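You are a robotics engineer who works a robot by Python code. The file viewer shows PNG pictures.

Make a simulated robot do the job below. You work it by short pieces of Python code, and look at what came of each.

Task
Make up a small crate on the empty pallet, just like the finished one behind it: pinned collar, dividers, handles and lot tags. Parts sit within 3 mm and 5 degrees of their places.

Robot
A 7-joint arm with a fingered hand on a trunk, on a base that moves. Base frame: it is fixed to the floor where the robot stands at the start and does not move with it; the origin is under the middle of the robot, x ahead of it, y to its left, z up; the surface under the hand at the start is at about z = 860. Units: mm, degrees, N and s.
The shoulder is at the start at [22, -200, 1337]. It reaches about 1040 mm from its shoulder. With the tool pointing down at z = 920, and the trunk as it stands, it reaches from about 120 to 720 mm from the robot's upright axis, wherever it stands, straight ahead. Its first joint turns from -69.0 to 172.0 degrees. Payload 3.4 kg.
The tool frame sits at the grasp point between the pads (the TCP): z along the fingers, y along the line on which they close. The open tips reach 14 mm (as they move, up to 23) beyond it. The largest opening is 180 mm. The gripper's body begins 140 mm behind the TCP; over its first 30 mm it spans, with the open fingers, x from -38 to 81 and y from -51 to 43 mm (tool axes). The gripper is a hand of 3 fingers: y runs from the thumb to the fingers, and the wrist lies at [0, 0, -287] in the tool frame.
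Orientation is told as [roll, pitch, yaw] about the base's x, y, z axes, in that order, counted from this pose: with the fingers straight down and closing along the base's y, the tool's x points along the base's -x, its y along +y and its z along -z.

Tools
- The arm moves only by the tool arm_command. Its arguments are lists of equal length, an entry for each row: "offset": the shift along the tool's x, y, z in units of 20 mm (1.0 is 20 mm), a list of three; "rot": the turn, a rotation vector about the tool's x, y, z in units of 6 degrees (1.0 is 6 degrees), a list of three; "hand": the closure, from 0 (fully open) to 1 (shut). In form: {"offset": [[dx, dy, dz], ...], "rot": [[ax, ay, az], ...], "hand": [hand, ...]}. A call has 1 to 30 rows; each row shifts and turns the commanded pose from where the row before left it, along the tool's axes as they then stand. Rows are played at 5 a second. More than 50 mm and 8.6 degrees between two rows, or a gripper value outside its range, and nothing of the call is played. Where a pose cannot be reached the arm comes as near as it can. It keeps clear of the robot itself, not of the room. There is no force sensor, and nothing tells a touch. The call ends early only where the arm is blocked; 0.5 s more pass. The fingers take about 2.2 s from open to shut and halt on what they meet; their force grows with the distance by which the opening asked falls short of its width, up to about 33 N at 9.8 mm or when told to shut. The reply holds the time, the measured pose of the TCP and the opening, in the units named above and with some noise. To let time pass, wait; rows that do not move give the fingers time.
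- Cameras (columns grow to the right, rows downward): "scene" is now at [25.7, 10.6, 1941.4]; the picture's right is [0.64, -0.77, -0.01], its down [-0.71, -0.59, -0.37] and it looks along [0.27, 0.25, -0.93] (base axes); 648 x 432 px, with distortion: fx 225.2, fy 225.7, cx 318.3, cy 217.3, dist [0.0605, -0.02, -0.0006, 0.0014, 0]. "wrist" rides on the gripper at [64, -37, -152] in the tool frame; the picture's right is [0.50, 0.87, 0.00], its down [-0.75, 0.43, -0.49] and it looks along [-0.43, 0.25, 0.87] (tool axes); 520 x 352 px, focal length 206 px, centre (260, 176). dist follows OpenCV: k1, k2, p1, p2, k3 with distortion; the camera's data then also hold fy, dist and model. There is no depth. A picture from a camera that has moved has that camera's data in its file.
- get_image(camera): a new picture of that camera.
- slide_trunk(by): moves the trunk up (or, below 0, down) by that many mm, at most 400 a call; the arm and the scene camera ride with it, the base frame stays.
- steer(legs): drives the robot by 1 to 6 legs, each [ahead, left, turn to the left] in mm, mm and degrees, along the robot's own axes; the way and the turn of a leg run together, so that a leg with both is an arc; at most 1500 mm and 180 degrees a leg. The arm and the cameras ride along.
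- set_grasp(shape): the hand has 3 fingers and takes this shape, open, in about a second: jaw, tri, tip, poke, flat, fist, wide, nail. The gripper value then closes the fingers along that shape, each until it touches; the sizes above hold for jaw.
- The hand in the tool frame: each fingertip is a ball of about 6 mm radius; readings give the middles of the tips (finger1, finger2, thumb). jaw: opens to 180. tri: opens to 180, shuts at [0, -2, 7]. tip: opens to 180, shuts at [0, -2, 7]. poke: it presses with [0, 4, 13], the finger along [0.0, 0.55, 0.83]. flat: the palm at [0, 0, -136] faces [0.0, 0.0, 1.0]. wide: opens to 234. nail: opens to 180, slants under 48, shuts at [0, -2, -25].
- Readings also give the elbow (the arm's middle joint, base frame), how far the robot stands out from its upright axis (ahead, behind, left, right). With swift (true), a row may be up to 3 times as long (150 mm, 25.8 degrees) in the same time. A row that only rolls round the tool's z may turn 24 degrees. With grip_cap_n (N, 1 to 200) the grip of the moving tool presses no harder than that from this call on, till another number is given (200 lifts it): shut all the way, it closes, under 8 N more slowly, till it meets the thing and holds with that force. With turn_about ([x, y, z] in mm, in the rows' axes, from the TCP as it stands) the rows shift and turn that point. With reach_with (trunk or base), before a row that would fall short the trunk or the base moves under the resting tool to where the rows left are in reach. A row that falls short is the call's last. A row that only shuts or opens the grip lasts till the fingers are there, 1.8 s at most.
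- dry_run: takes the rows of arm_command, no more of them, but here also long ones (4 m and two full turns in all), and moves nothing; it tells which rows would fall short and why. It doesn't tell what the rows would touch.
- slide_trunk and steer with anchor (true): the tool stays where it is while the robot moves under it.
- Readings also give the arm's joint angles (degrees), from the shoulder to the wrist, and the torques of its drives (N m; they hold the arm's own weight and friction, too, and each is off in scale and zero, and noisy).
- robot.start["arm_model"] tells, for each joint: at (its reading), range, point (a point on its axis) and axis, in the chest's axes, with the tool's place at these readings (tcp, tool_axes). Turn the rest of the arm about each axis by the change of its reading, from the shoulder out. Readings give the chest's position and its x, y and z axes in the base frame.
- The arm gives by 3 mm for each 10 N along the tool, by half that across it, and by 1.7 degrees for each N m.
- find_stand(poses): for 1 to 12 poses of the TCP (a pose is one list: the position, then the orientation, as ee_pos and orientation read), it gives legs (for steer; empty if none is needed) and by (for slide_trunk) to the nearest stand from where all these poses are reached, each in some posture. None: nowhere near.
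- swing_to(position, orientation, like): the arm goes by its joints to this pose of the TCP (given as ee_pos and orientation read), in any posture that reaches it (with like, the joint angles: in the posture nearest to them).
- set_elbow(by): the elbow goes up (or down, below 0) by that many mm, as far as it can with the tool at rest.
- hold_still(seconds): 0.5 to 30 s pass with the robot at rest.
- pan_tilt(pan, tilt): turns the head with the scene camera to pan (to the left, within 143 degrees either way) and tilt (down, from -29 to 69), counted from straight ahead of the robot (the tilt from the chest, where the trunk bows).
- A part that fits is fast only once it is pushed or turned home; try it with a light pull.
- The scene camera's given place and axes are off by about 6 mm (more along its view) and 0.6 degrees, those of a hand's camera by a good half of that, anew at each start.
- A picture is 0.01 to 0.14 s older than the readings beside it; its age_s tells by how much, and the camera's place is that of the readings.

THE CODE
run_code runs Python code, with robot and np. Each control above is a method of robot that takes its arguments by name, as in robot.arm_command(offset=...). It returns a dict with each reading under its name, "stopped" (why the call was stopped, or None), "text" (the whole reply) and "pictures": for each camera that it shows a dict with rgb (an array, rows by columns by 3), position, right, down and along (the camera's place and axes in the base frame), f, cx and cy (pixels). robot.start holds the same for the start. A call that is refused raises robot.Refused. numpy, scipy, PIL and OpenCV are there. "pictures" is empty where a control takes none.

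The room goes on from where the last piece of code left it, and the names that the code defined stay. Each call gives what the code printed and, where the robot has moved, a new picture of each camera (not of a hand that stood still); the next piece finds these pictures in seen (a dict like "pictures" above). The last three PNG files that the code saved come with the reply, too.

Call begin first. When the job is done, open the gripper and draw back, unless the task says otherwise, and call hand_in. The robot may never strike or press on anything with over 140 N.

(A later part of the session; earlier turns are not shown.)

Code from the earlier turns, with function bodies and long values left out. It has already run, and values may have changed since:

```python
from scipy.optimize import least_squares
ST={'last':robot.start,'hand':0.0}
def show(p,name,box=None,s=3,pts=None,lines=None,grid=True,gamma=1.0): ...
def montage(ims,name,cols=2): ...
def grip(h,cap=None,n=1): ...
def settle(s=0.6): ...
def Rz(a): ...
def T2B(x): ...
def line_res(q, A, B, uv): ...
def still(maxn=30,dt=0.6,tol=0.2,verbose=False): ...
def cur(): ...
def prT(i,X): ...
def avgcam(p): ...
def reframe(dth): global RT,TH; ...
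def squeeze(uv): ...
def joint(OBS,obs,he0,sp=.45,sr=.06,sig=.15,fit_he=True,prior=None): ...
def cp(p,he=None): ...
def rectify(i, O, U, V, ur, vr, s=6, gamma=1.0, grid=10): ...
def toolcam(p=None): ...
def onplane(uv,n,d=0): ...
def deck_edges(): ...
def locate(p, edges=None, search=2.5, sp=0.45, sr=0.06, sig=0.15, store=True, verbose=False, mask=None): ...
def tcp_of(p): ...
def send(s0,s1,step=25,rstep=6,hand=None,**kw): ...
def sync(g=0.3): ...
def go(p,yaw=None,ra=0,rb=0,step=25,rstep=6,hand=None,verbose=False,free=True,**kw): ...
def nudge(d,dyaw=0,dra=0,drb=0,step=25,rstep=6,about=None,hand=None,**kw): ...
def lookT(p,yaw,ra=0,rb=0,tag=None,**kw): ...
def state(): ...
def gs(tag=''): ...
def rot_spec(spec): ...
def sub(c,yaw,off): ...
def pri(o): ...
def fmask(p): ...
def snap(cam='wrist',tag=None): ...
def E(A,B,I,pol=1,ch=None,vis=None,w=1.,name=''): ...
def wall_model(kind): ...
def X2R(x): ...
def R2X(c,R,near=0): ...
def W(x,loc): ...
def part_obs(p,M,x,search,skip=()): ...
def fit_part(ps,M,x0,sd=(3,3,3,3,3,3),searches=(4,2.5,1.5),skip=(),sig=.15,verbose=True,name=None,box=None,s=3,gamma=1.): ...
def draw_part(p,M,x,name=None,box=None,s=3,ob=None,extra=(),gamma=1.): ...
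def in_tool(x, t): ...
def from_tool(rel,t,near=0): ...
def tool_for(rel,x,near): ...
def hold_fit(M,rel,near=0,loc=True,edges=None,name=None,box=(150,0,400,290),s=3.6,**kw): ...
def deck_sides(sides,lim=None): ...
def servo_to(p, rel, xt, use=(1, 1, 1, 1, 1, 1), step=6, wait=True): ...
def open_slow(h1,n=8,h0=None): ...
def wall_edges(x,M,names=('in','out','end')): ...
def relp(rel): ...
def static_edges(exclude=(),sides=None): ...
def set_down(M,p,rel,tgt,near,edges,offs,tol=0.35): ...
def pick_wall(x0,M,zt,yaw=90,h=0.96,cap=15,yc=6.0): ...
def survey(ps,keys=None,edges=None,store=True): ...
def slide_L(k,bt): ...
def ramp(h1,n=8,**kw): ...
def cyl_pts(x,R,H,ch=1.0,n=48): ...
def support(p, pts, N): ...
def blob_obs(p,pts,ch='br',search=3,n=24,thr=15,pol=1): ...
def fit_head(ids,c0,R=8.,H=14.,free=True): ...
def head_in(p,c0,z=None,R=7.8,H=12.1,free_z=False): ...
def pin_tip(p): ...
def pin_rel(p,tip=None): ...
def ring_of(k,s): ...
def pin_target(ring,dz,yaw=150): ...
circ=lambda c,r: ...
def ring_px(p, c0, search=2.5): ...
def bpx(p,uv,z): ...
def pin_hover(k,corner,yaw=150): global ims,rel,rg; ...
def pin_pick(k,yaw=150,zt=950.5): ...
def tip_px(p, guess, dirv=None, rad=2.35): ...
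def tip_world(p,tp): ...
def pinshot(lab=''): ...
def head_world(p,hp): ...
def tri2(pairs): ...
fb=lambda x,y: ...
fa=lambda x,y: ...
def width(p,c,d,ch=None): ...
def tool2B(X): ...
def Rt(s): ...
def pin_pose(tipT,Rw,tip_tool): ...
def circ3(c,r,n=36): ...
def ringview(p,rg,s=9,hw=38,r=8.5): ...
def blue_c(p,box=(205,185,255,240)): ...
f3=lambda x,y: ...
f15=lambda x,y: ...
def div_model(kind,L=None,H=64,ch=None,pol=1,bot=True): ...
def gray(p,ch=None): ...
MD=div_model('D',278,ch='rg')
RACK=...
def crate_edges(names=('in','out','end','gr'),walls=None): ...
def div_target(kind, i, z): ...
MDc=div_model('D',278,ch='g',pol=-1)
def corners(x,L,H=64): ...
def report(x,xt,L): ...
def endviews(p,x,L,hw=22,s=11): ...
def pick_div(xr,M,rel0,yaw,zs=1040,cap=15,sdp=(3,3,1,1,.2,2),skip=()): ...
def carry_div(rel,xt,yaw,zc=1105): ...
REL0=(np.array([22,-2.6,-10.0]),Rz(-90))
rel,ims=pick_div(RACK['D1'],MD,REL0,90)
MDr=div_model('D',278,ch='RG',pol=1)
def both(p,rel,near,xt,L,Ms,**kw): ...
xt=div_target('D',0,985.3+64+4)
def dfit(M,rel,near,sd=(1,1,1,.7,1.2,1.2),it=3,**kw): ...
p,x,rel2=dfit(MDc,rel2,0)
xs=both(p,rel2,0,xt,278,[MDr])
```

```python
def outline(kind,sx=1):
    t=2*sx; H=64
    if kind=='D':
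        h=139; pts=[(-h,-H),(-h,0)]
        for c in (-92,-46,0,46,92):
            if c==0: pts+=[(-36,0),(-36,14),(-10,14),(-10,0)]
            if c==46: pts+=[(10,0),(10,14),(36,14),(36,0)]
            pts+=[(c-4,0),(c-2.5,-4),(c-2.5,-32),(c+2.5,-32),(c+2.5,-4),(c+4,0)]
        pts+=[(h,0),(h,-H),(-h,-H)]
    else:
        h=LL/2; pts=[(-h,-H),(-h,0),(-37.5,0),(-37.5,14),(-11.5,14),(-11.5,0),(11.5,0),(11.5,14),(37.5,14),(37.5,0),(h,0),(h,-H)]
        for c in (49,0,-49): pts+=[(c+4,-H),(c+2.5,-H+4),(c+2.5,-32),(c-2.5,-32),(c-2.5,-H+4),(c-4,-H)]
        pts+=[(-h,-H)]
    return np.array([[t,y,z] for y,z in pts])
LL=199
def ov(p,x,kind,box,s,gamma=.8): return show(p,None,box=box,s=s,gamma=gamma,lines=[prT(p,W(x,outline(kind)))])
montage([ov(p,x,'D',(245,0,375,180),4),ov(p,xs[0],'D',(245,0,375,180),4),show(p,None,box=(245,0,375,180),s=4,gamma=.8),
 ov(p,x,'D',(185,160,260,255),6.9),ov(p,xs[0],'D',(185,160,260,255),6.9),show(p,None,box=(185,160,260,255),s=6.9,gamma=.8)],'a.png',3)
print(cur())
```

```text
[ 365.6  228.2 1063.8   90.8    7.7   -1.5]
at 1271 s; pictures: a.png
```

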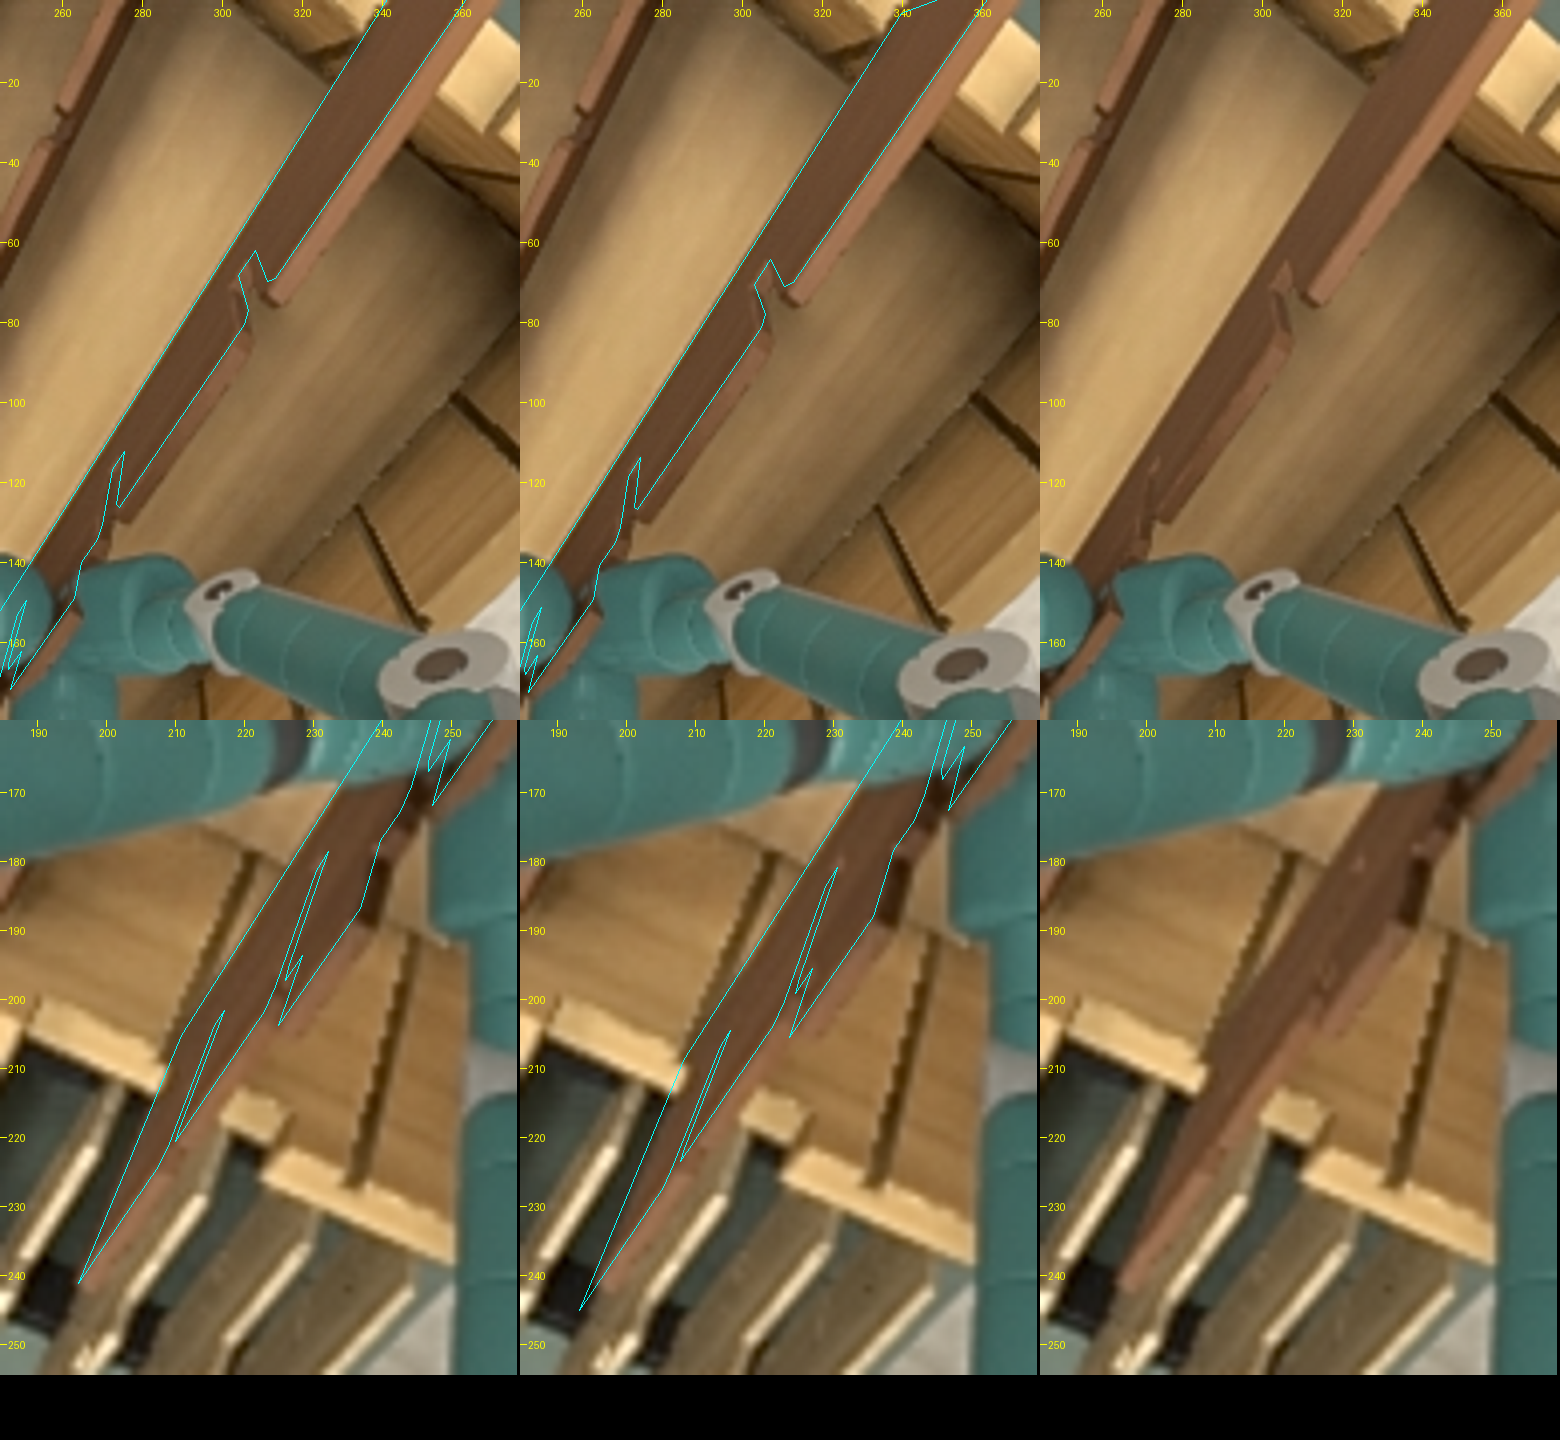

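```python
def add_feats(M,kind,L):
    M=list(M); h=L/2; e0,e1=(10,36) if kind=='D' else (11.5,37.5)
    # short end edges of the bright top faces (inside = top face)
    for sy in (1,-1):
        M.append(E([-1.8,sy*h,0],[1.8,sy*h,0],[0,sy*(h-4),0],1,'rg',None,2.5,'tend'))
    return M
def fit_pts(p,M,x0,pts,sd=(2,2,2,1,3,2),skip=()):
    x=np.array(x0,float); q=cp(p)
    for se in (2.5,1.5,1.5):
        ob=part_obs(p,M,x,se,skip)
        def f(x):
            R=X2R(x); r=np.concatenate([line_res(q,*T2B(e['P'][:2]@R.T+x[:3]),uv)*w/.15 for e,uv,w in ob]); r=r/(1+(r/2)**2)**.35
            rp=np.concatenate([(prT(p,W(x,[l]))[0]-uv)/.5 for l,uv in pts])
            return np.r_[r,rp,(x-x0)/sd]
        so=least_squares(f,x); x=so.x
    print('fit',x.round(2),'pt res',(so.fun[-6-2*len(pts):-6]*.5).round(1),'sd',np.sqrt(np.diag(np.linalg.inv(so.jac.T@so.jac))).round(2)); return x
pts=[((0,-92,-32),(305,69.5)),((0,-95.3,-2),(313.5,75.2)),((0,-49.3,-2),(275.2,129.5)),((0,139,0),(197.1,241.8)),((0,36,14),(225.5,204.4))]
x=fit_pts(p,MDc,x,pts,skip=('end',)); report(x,xt,278); rel2=in_tool(x,tcp_of(p)); print(relp(rel2))
pprev=p
grip(1.0,cap=28); settle(0.8); gs()
p,x2,rel3=dfit(MDc,rel2,0); report(x2,xt,278)
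montage([ov(p,x,'D',(245,0,375,180),4),show(p,None,box=(245,0,375,180),s=4,gamma=.8),
 ov(p,x,'D',(185,160,260,255),6.9),show(p,None,box=(185,160,260,255),s=6.9,gamma=.8)],'a.png',2)
```

```text
fit [ 366.9  251.6 1051.5    0.5   -2.7   -0.5] pt res [ 1.3  0.3 -1.  -0.4 -0.4 -0.3  0.1  0.1  0.9  0.8] sd [0.1 0.2 0.6 0.1 0.3 0.1]
   ends: across 0.70 -1.84 along -0.93 -1.25  z 994.1 981.1  lean -0.49
[21.11, -2.27, -15.57, -90.25, 1.1, 10.44]
 w 12.2 tips [[3.9, 3.3, 4.7], [-3.0, 3.2, 3.3], [-0.9, -6.9, 4.2]]
fit [366.43, 252.25, 1052.02, 1.66, -3.34, -3.31] sd [0.19, 0.98, 0.9, 0.09, 0.45, 0.11] n 26 rms 1.09
   rel [21.43, -1.83, -15.0, -88.85, -1.73, 11.15] d [-0.56, -0.41, 0.27, 0.0, 0.04, 0.0]
   ends: across 6.11 -1.82 along -0.85 -1.46  z 996.6 979.9  lean -3.31
at 1272 s; pictures: scene, wrist, a.png
```

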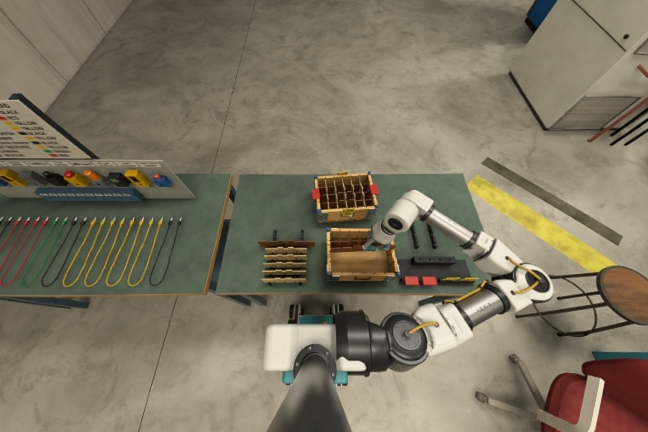

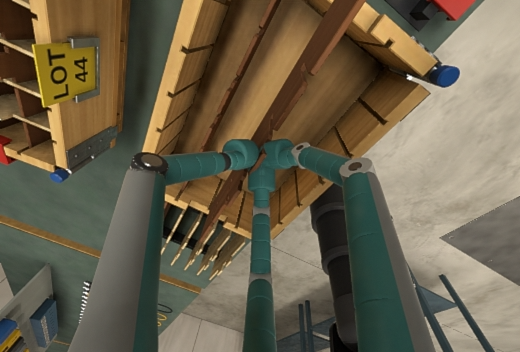

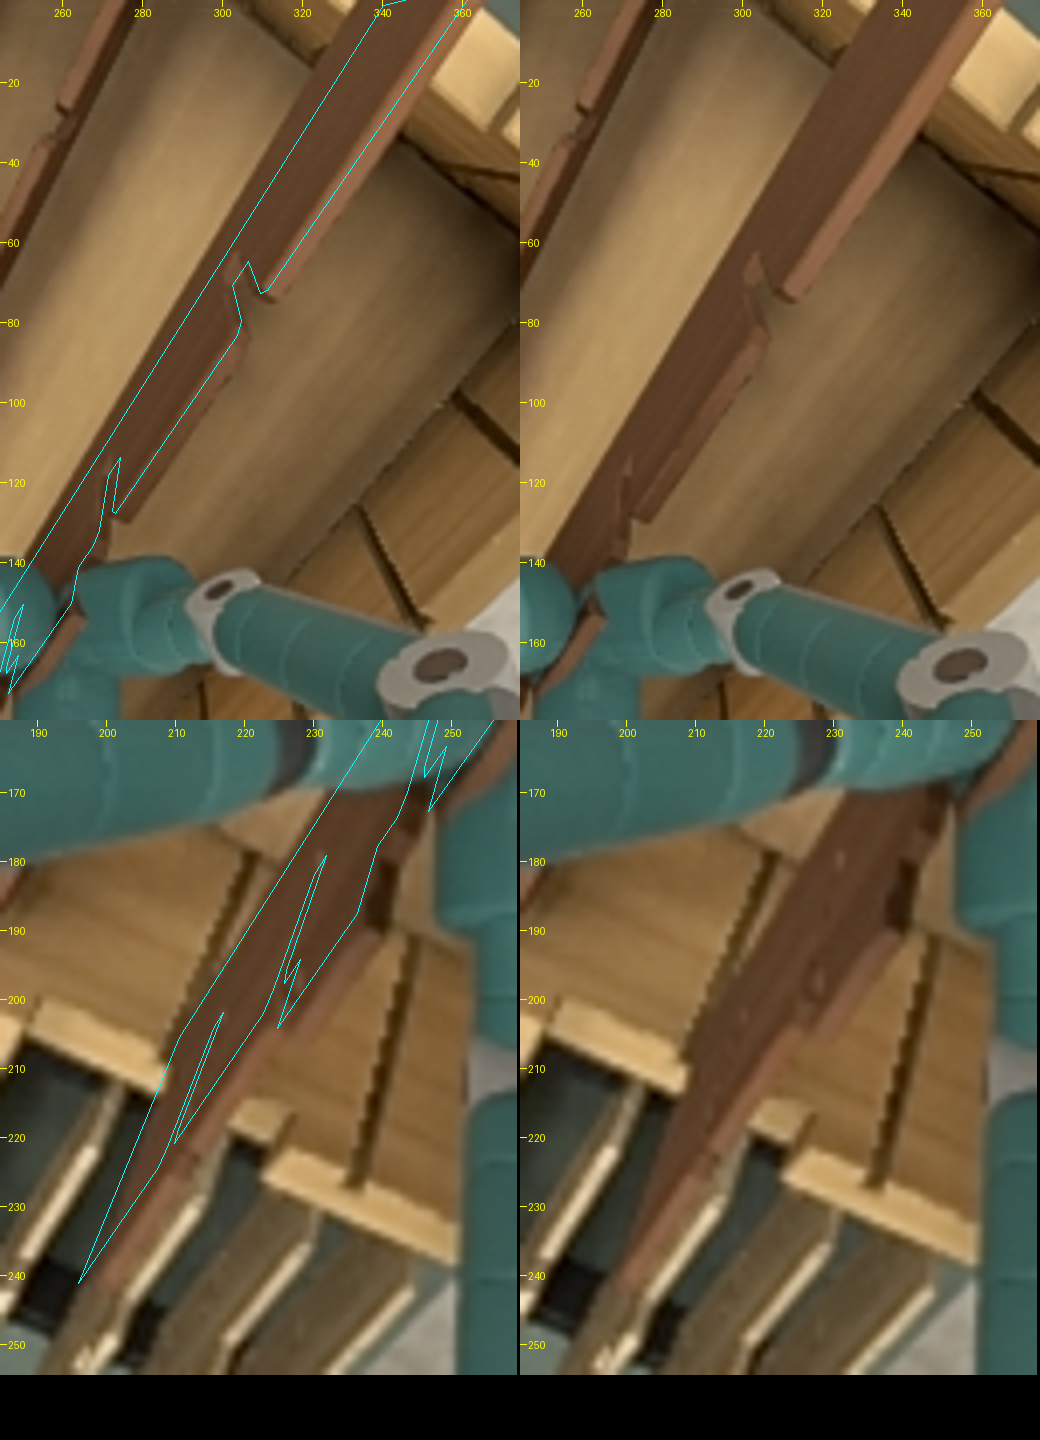

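```python
nudge([0,0,14],step=3); still(dt=.5); gs()
p,x,rel2=dfit(MDc,rel3,0,skip=()); report(x,xt,278)
xt=div_target('D',0,985.3+64+14); print(servo_to(p,rel2,xt,step=3))
p,x,rel2=dfit(MDc,rel2,0); report(x,xt,278); gs()
montage([ov(p,x,'D',(245,0,375,180),4),show(p,None,box=(245,0,375,180),s=4,gamma=.8),
 ov(p,x,'D',(185,160,260,255),6.9),show(p,None,box=(185,160,260,255),s=6.9,gamma=.8)],'a.png',2)
print(cur())
```

```text
w 12.2 tips [[3.5, 3.6, 4.6], [-3.0, 3.2, 3.3], [-0.9, -6.9, 4.2]]
fit [366.5, 253.66, 1065.64, 1.04, -3.02, -3.33] sd [0.2, 1.0, 0.94, 0.16, 0.71, 0.13] n 22 rms 1.08
   rel [21.41, -1.98, -15.09, -89.46, -1.75, 10.81] d [0.05, 0.13, 0.27, 0.03, -0.01, -0.06]
   ends: across 4.73 -0.25 along 0.84 0.40  z 1009.3 994.4  lean -3.33
[ 1.7 -4.6 -3.5 -1.4  3.1  3.1]
fit [367.87, 249.79, 1063.39, -0.12, -0.04, -0.21] sd [0.24, 0.98, 0.87, 0.12, 0.49, 0.12] n 25 rms 0.82
   rel [21.7, -1.98, -15.51, -89.52, -1.84, 10.96] d [0.74, 0.14, 0.79, 0.05, -0.05, -0.03]
   ends: across 0.04 0.22 along 0.06 0.06  z 999.5 999.3  lean -0.21
 w 12.2 tips [[3.5, 3.6, 4.6], [-3.0, 3.2, 3.3], [-0.9, -6.9, 4.2]]
[ 365.3  225.6 1074.2   89.5   10.9    1.6]
at 1276 s; pictures: scene, wrist, a.png
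```

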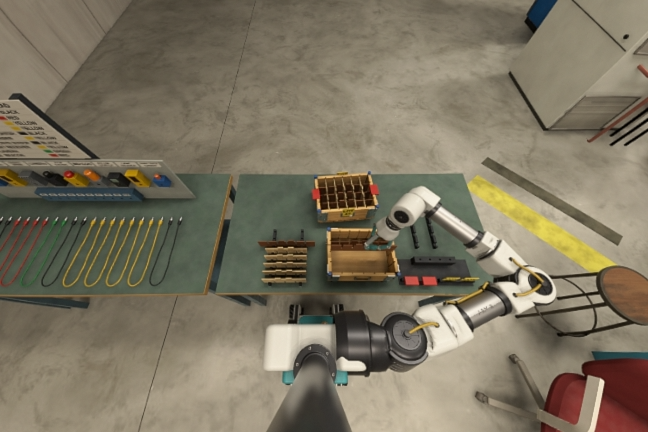

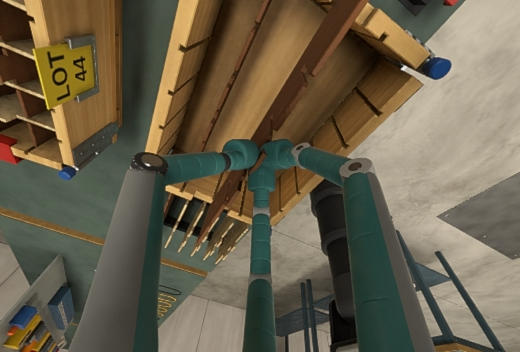

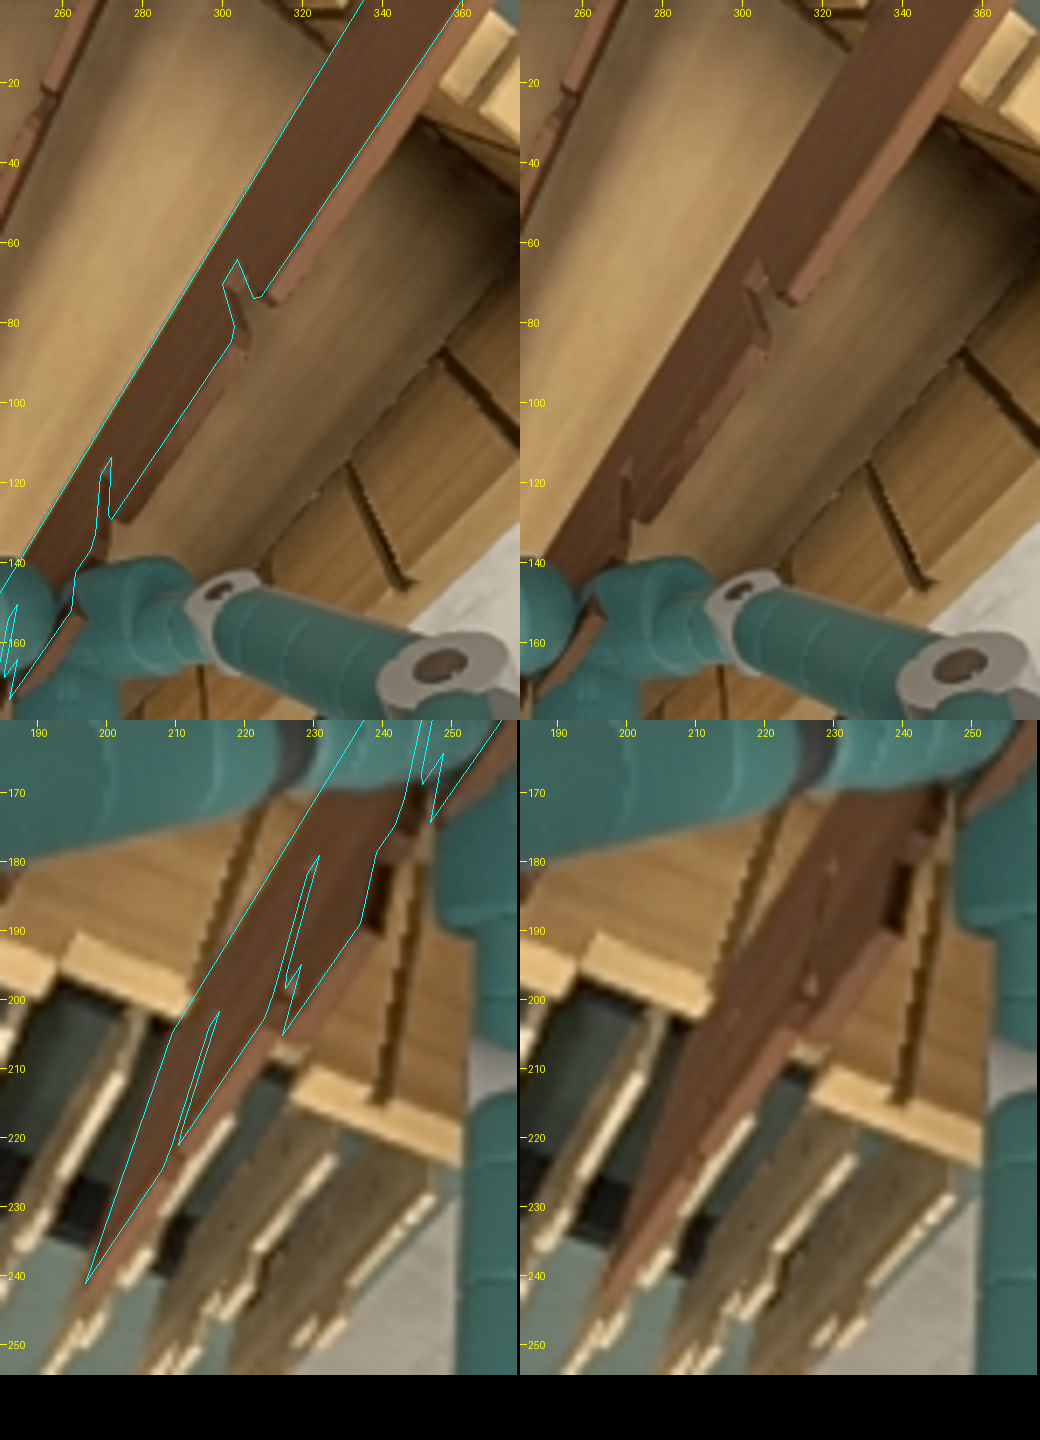

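```python
for zb in (988,980,968):
    xt=div_target('D',0,zb+64); d=servo_to(p,rel2,xt,use=(1,1,1,0.7,0.7,0.7),step=3); print('d',d)
    p,x,rel2=dfit(MDc,rel2,0,sd=(1,.4,.6,.7,1.2,1.2),it=2); e=report(x,xt,278); print(ST['last']['joint torques'])
    if abs(x[4])>1.3 or abs(x[2]-xt[2])>2.5: break
montage([ov(p,x,'D',(245,0,375,180),4),show(p,None,box=(245,0,375,180),s=4,gamma=.8),
 ov(p,x,'D',(185,160,260,255),6.9),show(p,None,box=(185,160,260,255),s=6.9,gamma=.8)],'a.png',2)
```

```text
d [  0.2  -0.1 -11.4   0.    0.    0.2]
fit [367.23, 248.88, 1051.4, -0.12, 0.16, 0.32] sd [0.16, 0.4, 0.55, 0.08, 0.32, 0.1] n 26 rms 0.80
   rel [21.7, -1.93, -15.64, -89.56, -1.91, 10.76] d [0.05, -0.7, -0.16, -0.02, -0.01, -0.05]
   ends: across -1.20 -1.01 along -0.62 -0.62  z 987.0 987.8  lean 0.32
[18.44, 3.63, 6.56, 2.17, 0.84, -0.15, 0.04]
d [ 0.7  0.8 -7.3  0.  -0.1 -0.2]
fit [368.71, 249.63, 1044.7, -0.1, 0.65, 0.39] sd [0.16, 0.4, 0.57, 0.09, 0.38, 0.1] n 26 rms 1.08
   rel [21.68, -1.8, -15.75, -89.57, -1.41, 10.33] d [0.42, -0.32, 0.2, 0.02, -0.04, -0.02]
   ends: across 0.24 0.36 along 0.68 0.67  z 979.1 982.3  lean 0.39
[19.11, 4.41, 6.72, 1.93, 0.74, -0.24, 0.08]
d [ -0.8   0.2 -12.4   0.   -0.5  -0.3]
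fit [368.16, 249.75, 1031.8, -0.17, 0.19, -0.14] sd [0.16, 0.4, 0.57, 0.08, 0.37, 0.1] n 26 rms 0.89
   rel [21.68, -1.74, -15.71, -89.64, -1.54, 10.34] d [-0.08, -0.25, -0.3, -0.01, -0.0, 0.01]
   ends: across 0.13 0.55 along 0.28 0.28  z 967.3 968.2  lean -0.14
[18.42, 2.35, 6.94, 2.09, 0.79, -0.26, -0.03]
at 1285 s; pictures: scene, wrist, a.png
```

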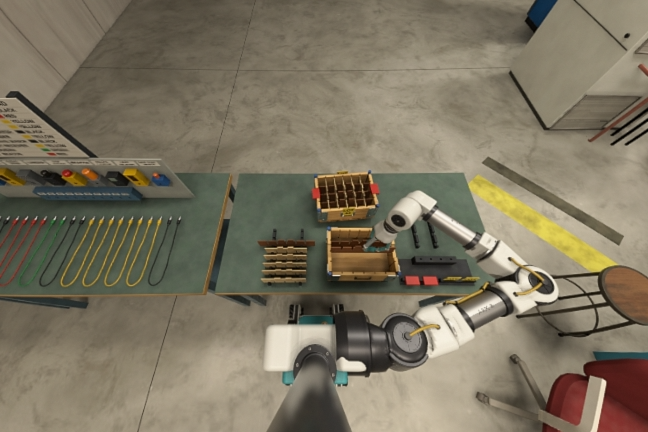

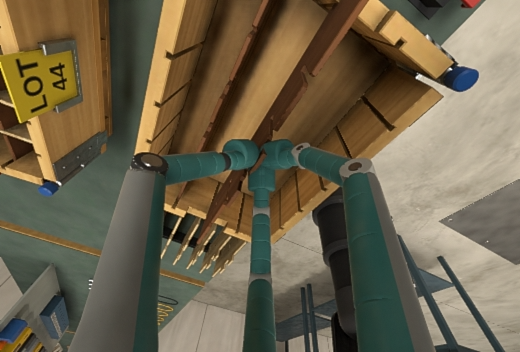

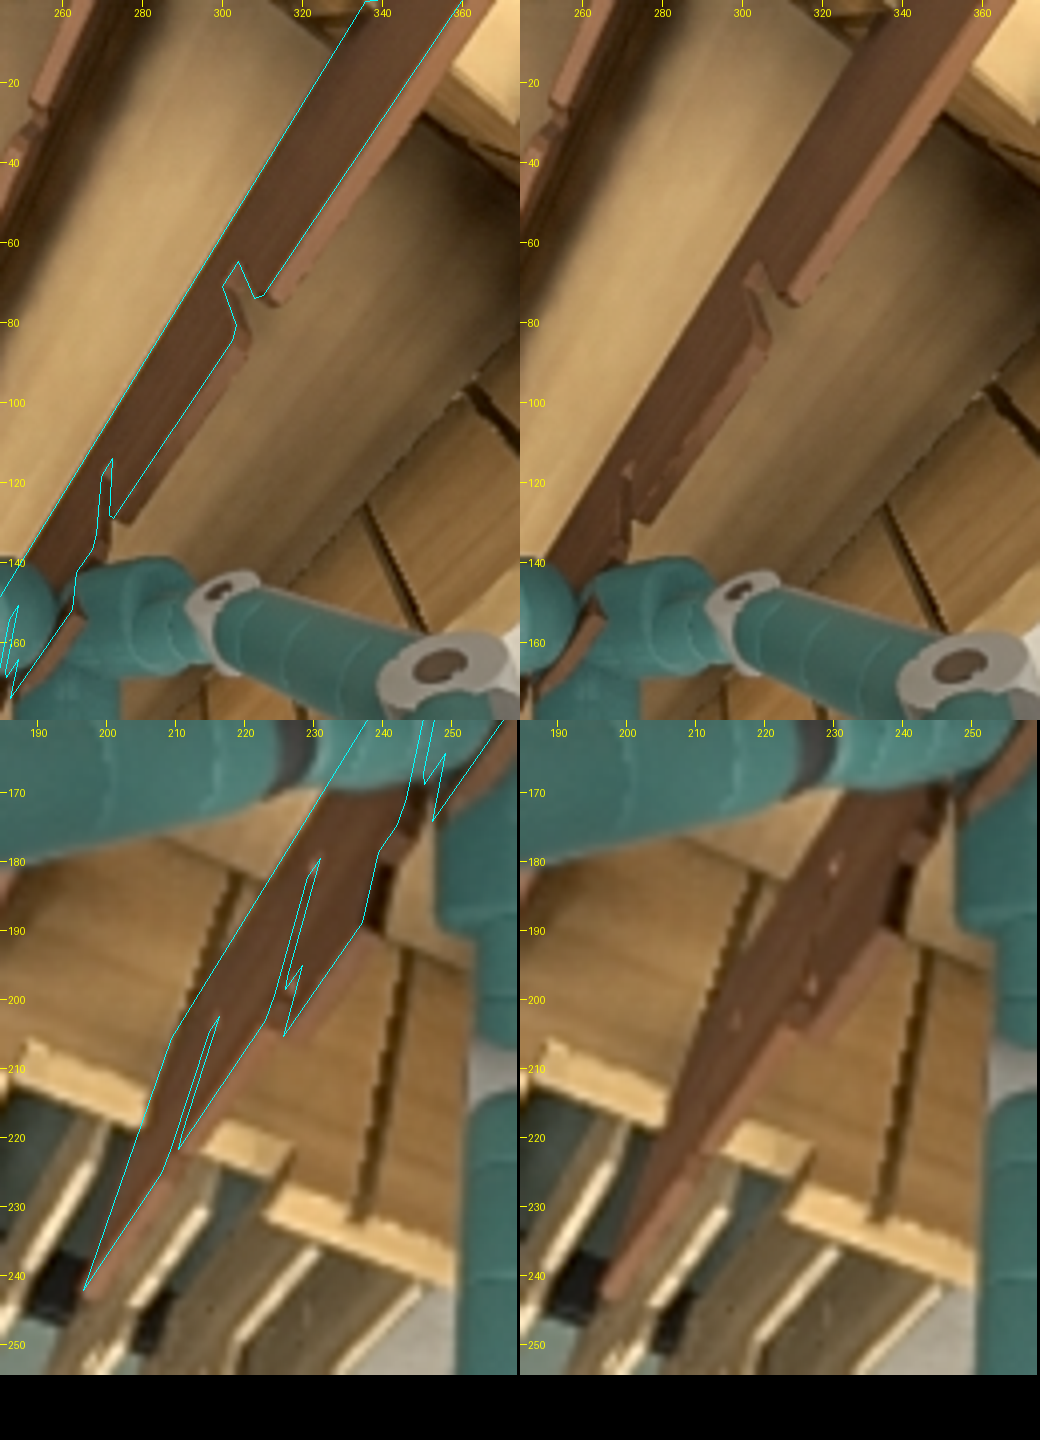

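```python
def finish_div(M,rel2,kind,i,near,zbs,L,hopen=0.89,up=30,tol=1.5):
    for zb in zbs:
        xt=div_target(kind,i,zb+64); d=servo_to(finish_div.p,rel2,xt,use=(0.7,0.7,1,0.5,0.5,0.5),step=5); print('d',d)
        p,x,rel2=dfit(M,rel2,near,sd=(.4,.4,.6,.5,.7,.7),it=2,skip=('end',)); finish_div.p=p; e=report(x,xt,L); print(ST['last']['joint torques'])
        if abs(corners(x,L)[0,2]-corners(x,L)[1,2])>7 or abs(x[2]-xt[2])>3: print('CHECK'); return False,p,x,rel2
    open_slow(hopen,n=8); settle(0.6); gs()
    nudge([0,0,up],step=8); still(dt=.5)
    p=snap(); locate(p,crate_edges(('in','out','gr')),search=2.0)
    return True,p,x,rel2
finish_div.p=p
ok,p,x,rel2=finish_div(MDc,rel2,'D',0,0,(945,914.5),278)
ov(p,div_target('D',0,975.4),'D',(150,0,400,300),4).save('a.png')
```

```text
d [ -0.1  -0.  -22.7   0.   -0.1   0.1]
fit [367.84, 248.95, 1009.04, -0.19, -0.0, -0.51] sd [0.15, 0.4, 0.55, 0.12, 0.5, 0.1] n 22 rms 0.70
   rel [21.67, -1.84, -15.77, -89.62, -1.84, 10.57] d [-0.13, -0.11, -0.31, 0.02, 0.0, -0.0]
   ends: across 0.18 0.70 along -0.73 -0.73  z 945.0 945.0  lean -0.51
[18.75, 3.64, 6.64, 2.76, 0.78, -0.12, 0.02]
d [  0.2   0.5 -30.5   0.    0.    0.3]
fit [368.19, 251.21, 979.29, -0.11, -0.15, -0.26] sd [0.15, 0.4, 0.55, 0.11, 0.5, 0.09] n 21 rms 0.64
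   rel [21.67, -1.74, -15.75, -89.57, -1.65, 10.76] d [-0.27, -0.07, 0.4, 0.03, 0.01, -0.02]
   ends: across 0.41 0.59 along 1.38 1.37  z 915.6 914.9  lean -0.26
[18.41, 4.38, 6.68, 3.06, 0.64, -0.22, 0.01]
 w 15.8 tips [[7.2, 5.4, 4.6], [-6.2, 6.4, 5.5], [-0.6, -8.9, 5.3]]
at 1296 s; pictures: scene, wrist, a.png
```

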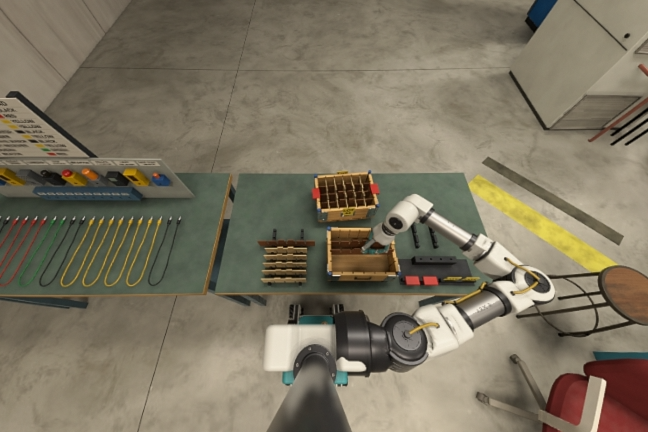

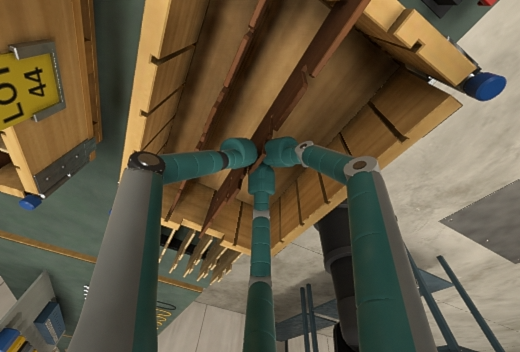

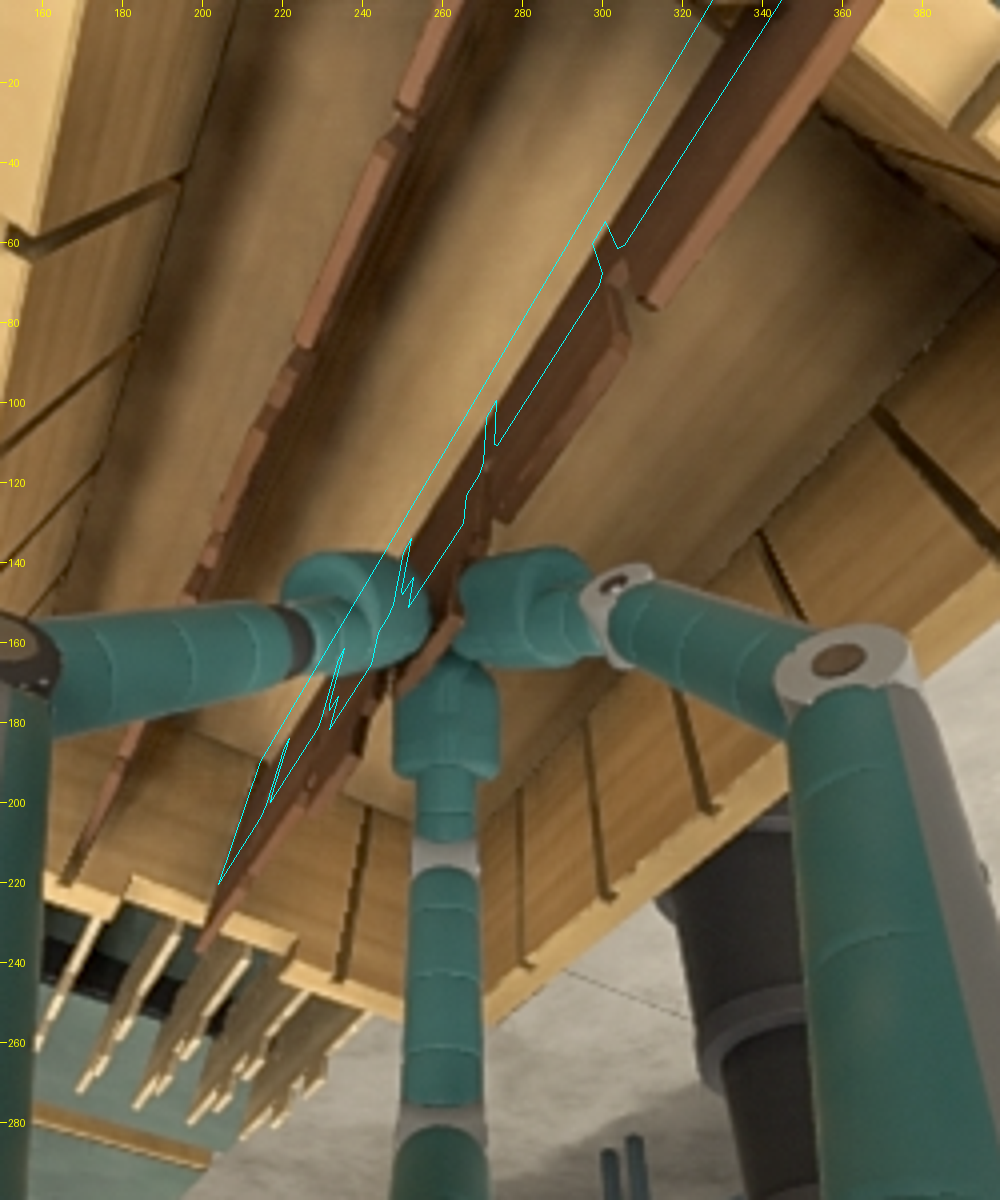

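```python
state()
p,x,rel2=dfit(MDc,rel2,0,sd=(1,1,1.5,.7,1.5,1.2),skip=('end',)); report(x,div_target('D',0,1005),278)
ov(p,x,'D',(150,0,400,300),4).save('a.png')
```

```text
t 1295.6 tcp [ 366.7  226.9 1019.7   89.6   10.6    1.8] cmd [ 367.5  225.5 1020.6   89.4   10.4    1.8] w 16.6 tips [[7.1, 5.7, 4.9], [-6.8, 4.0, 5.0], [0.1, -8.9, 4.1]] tq [18.06, 3.77, 6.63, 2.48, 0.64, -0.04, 0.0]
fit [368.54, 250.69, 1007.74, -0.26, -2.1, 0.51] sd [0.35, 1.0, 1.28, 0.16, 0.65, 0.14] n 23 rms 0.72
   rel [21.47, -2.44, -16.73, -89.79, -1.44, 12.75] d [-0.17, -0.71, -0.09, 0.0, 0.0, -0.02]
   ends: across -0.44 0.42 along -1.24 -1.43  z 948.9 938.7  lean 0.51
at 1296 s; pictures: a.png
```

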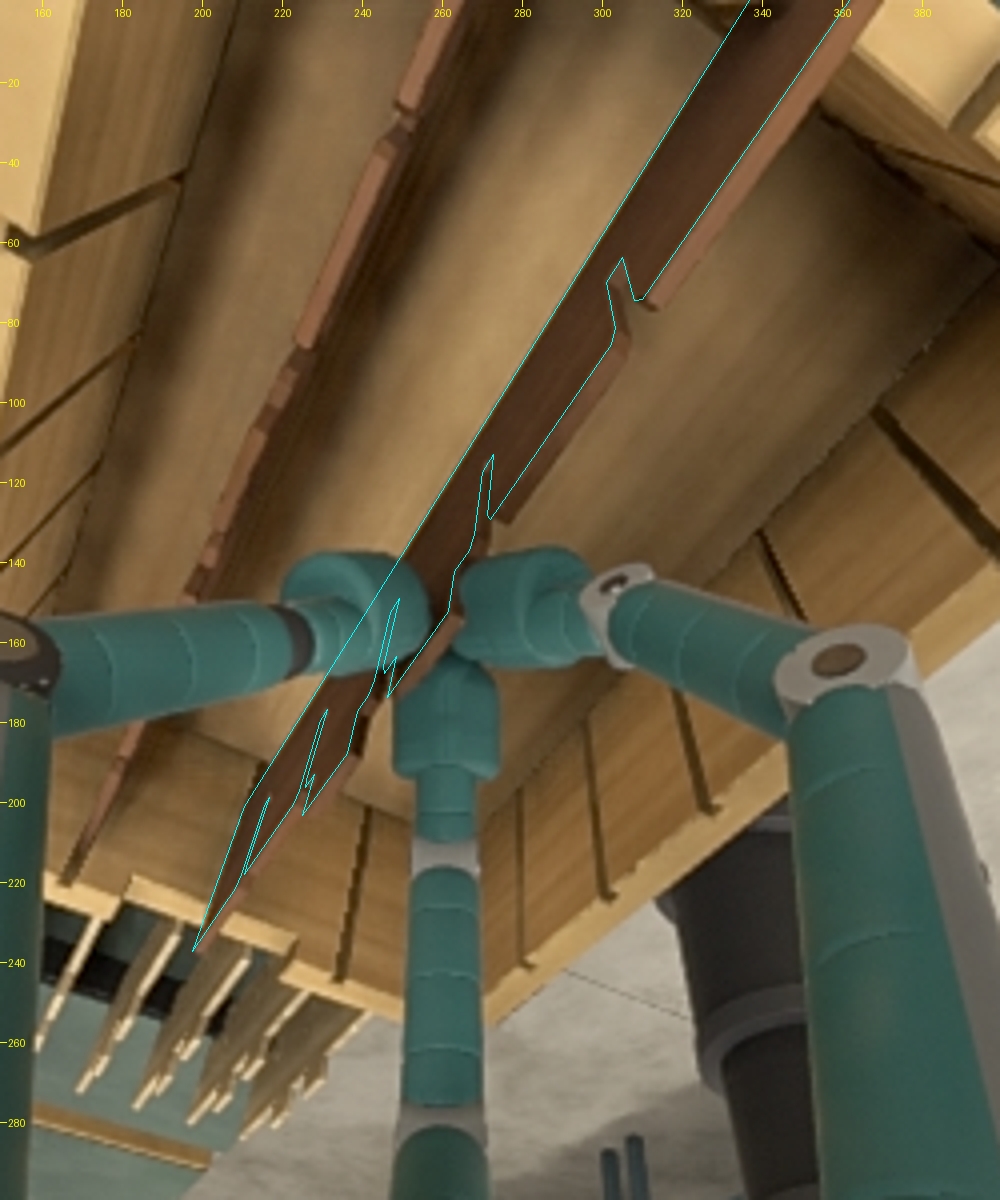

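```python
nudge([0.3,0,-29],step=4); still(dt=.5); state()
for h in (0.87,0.85,0.83):
    grip(h); settle(0.8); gs(h)
    if ST['last']['fingertips'][2][1]<-14: break
p=snap(); locate(p,crate_edges(('in','out','gr')),search=2.0)
ov(p,div_target('D',0,975.4),'D',(150,0,400,300),4).save('a.png')
```

```text
t 1299.0 tcp [367.  225.8 992.2  89.6  10.6   1.8] cmd [367.8 225.5 991.6  89.4  10.4   1.8] w 17.5 tips [[6.5, 5.0, 5.5], [-7.2, 4.3, 5.2], [0.1, -8.9, 4.1]] tq [18.33, 4.48, 6.48, 3.35, 0.68, -0.06, 0.04]
0.87 w 21.7 tips [[7.9, 6.0, 4.9], [-7.8, 6.2, 4.9], [0.0, -11.0, 3.9]]
0.85 w 26.2 tips [[17.5, 10.4, 7.0], [-17.0, 10.0, 7.3], [-0.8, -20.4, 6.6]]
at 1302 s; pictures: scene, wrist, a.png
```

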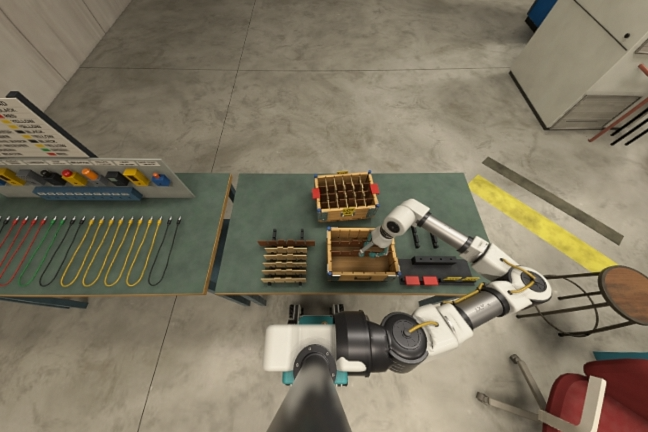

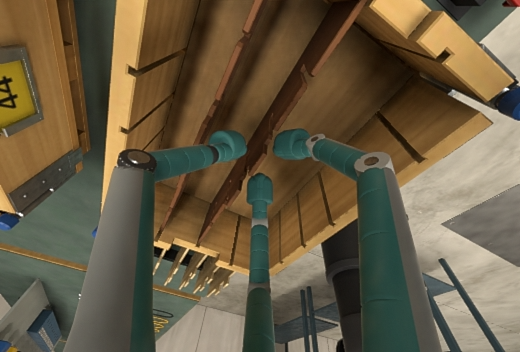

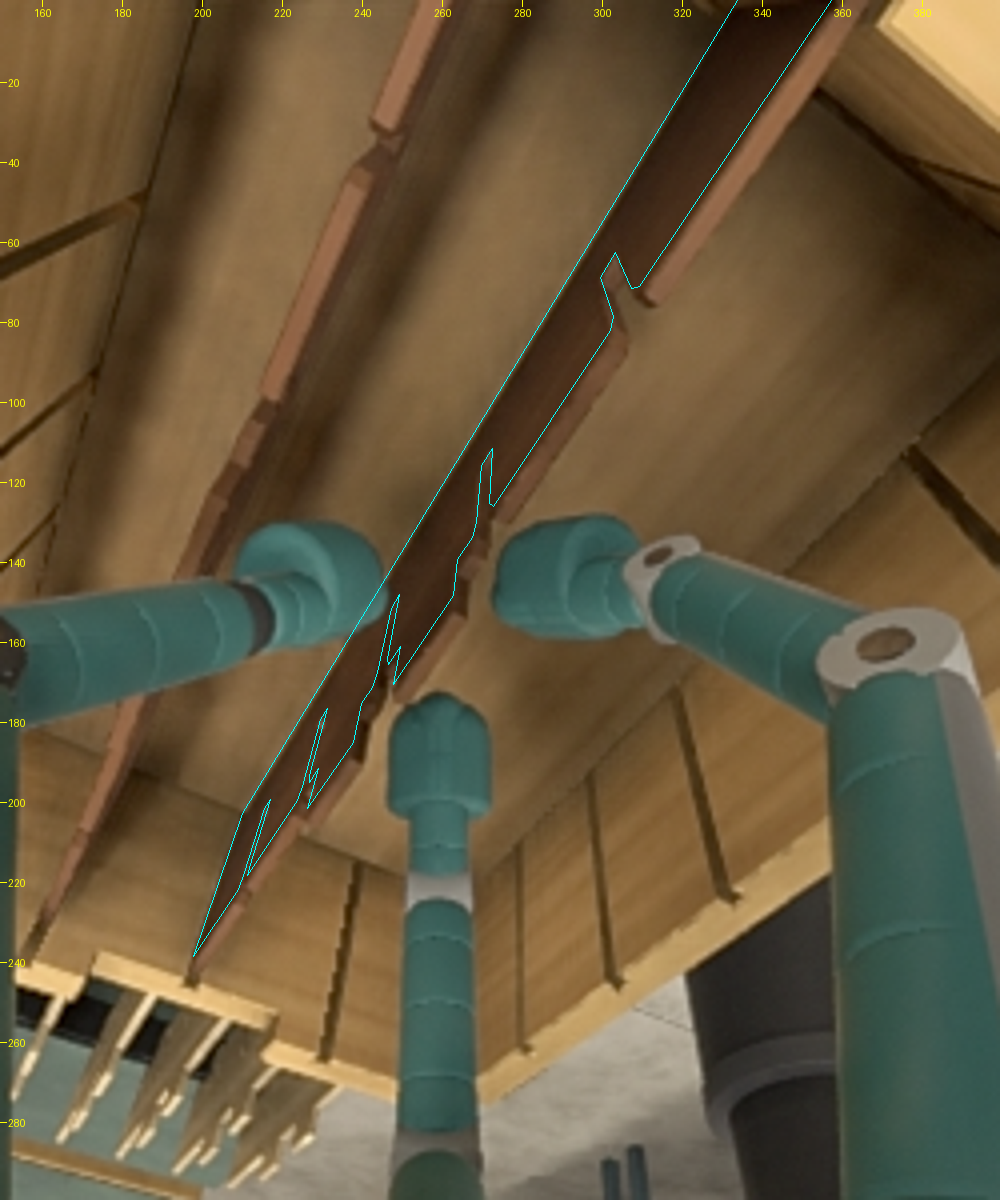

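```python
def release(hs=(0.89,0.87,0.85,0.83)):
    for k,h in enumerate(hs):
        if k==0: open_slow(h,n=5)
        else: grip(h)
        settle(0.8); gs(h)
        if ST['last']['fingertips'][2][1]<-(96-90*h)+3: return h
    raise RuntimeError('not released')
nudge([0,0,40],step=8)
REL0=(np.array([23,-2.6,-10.0]),Rz(-90))
rel,ims=pick_div(RACK['D2'],MD,REL0,90,cap=24)
xt=div_target('D',-1,995.3+64+16); carry_div(rel,xt,90)
p,x,rel2=dfit(MDc,rel,0); report(x,xt,278)
ims.append(ov(p,x,'D',(150,0,400,300),2)); montage(ims,'a.png',3)
montage([ov(p,x,'D',(245,0,375,180),4),ov(p,x,'D',(180,170,255,275),6.9)],'b.png',2)
```

```text
t 1315.2 [434.5 576.1 972.2  90.   -0.1  -0.2] off [-1.1 -0.9  0.1  0.  -0.1 -0.2] j [78, 10, -86, 90, -103, 92, 79]
fit [436.88, 599.65, 931.17, -0.01, -0.04, -0.24] sd [0.13, 0.36, 0.73, 0.04, 0.18, 0.09] n 30 rms 0.76
  hover rel [22.83, -2.24, -41.03, -90.03, -0.0, -0.07]
  down rel [21.29, -1.53, -10.59, -90.07, -0.09, -0.16]
 w 11.2 tips [[4.0, 3.2, 4.7], [-2.5, 2.3, 4.8], [0.1, -7.4, 5.0]]
  grip rel [20.35, -1.92, -10.95, -90.17, -0.21, -0.15]
 w 11.4 tips [[4.0, 3.2, 4.7], [-2.5, 2.3, 4.8], [0.1, -7.4, 5.0]]
fit [437.37, 597.84, 954.72, -0.05, -1.42, -0.95] sd [0.21, 0.86, 0.92, 0.09, 0.45, 0.12] n 28 rms 0.79
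  lift rel [20.58, -1.98, -11.31, -90.02, -0.77, 1.34]
t 1334.2 [ 317.3  230.9 1086.7   90.     1.5    0.8] off [0.2 2.1 0.5 0.1 0.2 0. ] j [80, 70, -73, 132, -86, 97, 61]
 w 11.4 tips [[4.0, 3.2, 4.7], [-2.5, 2.3, 4.8], [0.1, -7.4, 5.0]]
fit [318.86, 251.45, 1077.36, 0.04, -0.39, -0.19] sd [0.15, 0.63, 0.65, 0.08, 0.37, 0.1] n 25 rms 0.74
   rel [21.1, -2.39, -9.7, -89.95, -1.02, 1.94] d [-0.35, -0.29, -0.03, 0.01, 0.02, 0.02]
   ends: across 0.39 -0.19 along 1.42 1.41  z 1014.3 1012.4  lean -0.19
at 1334 s; pictures: scene, wrist, a.png, b.png
```

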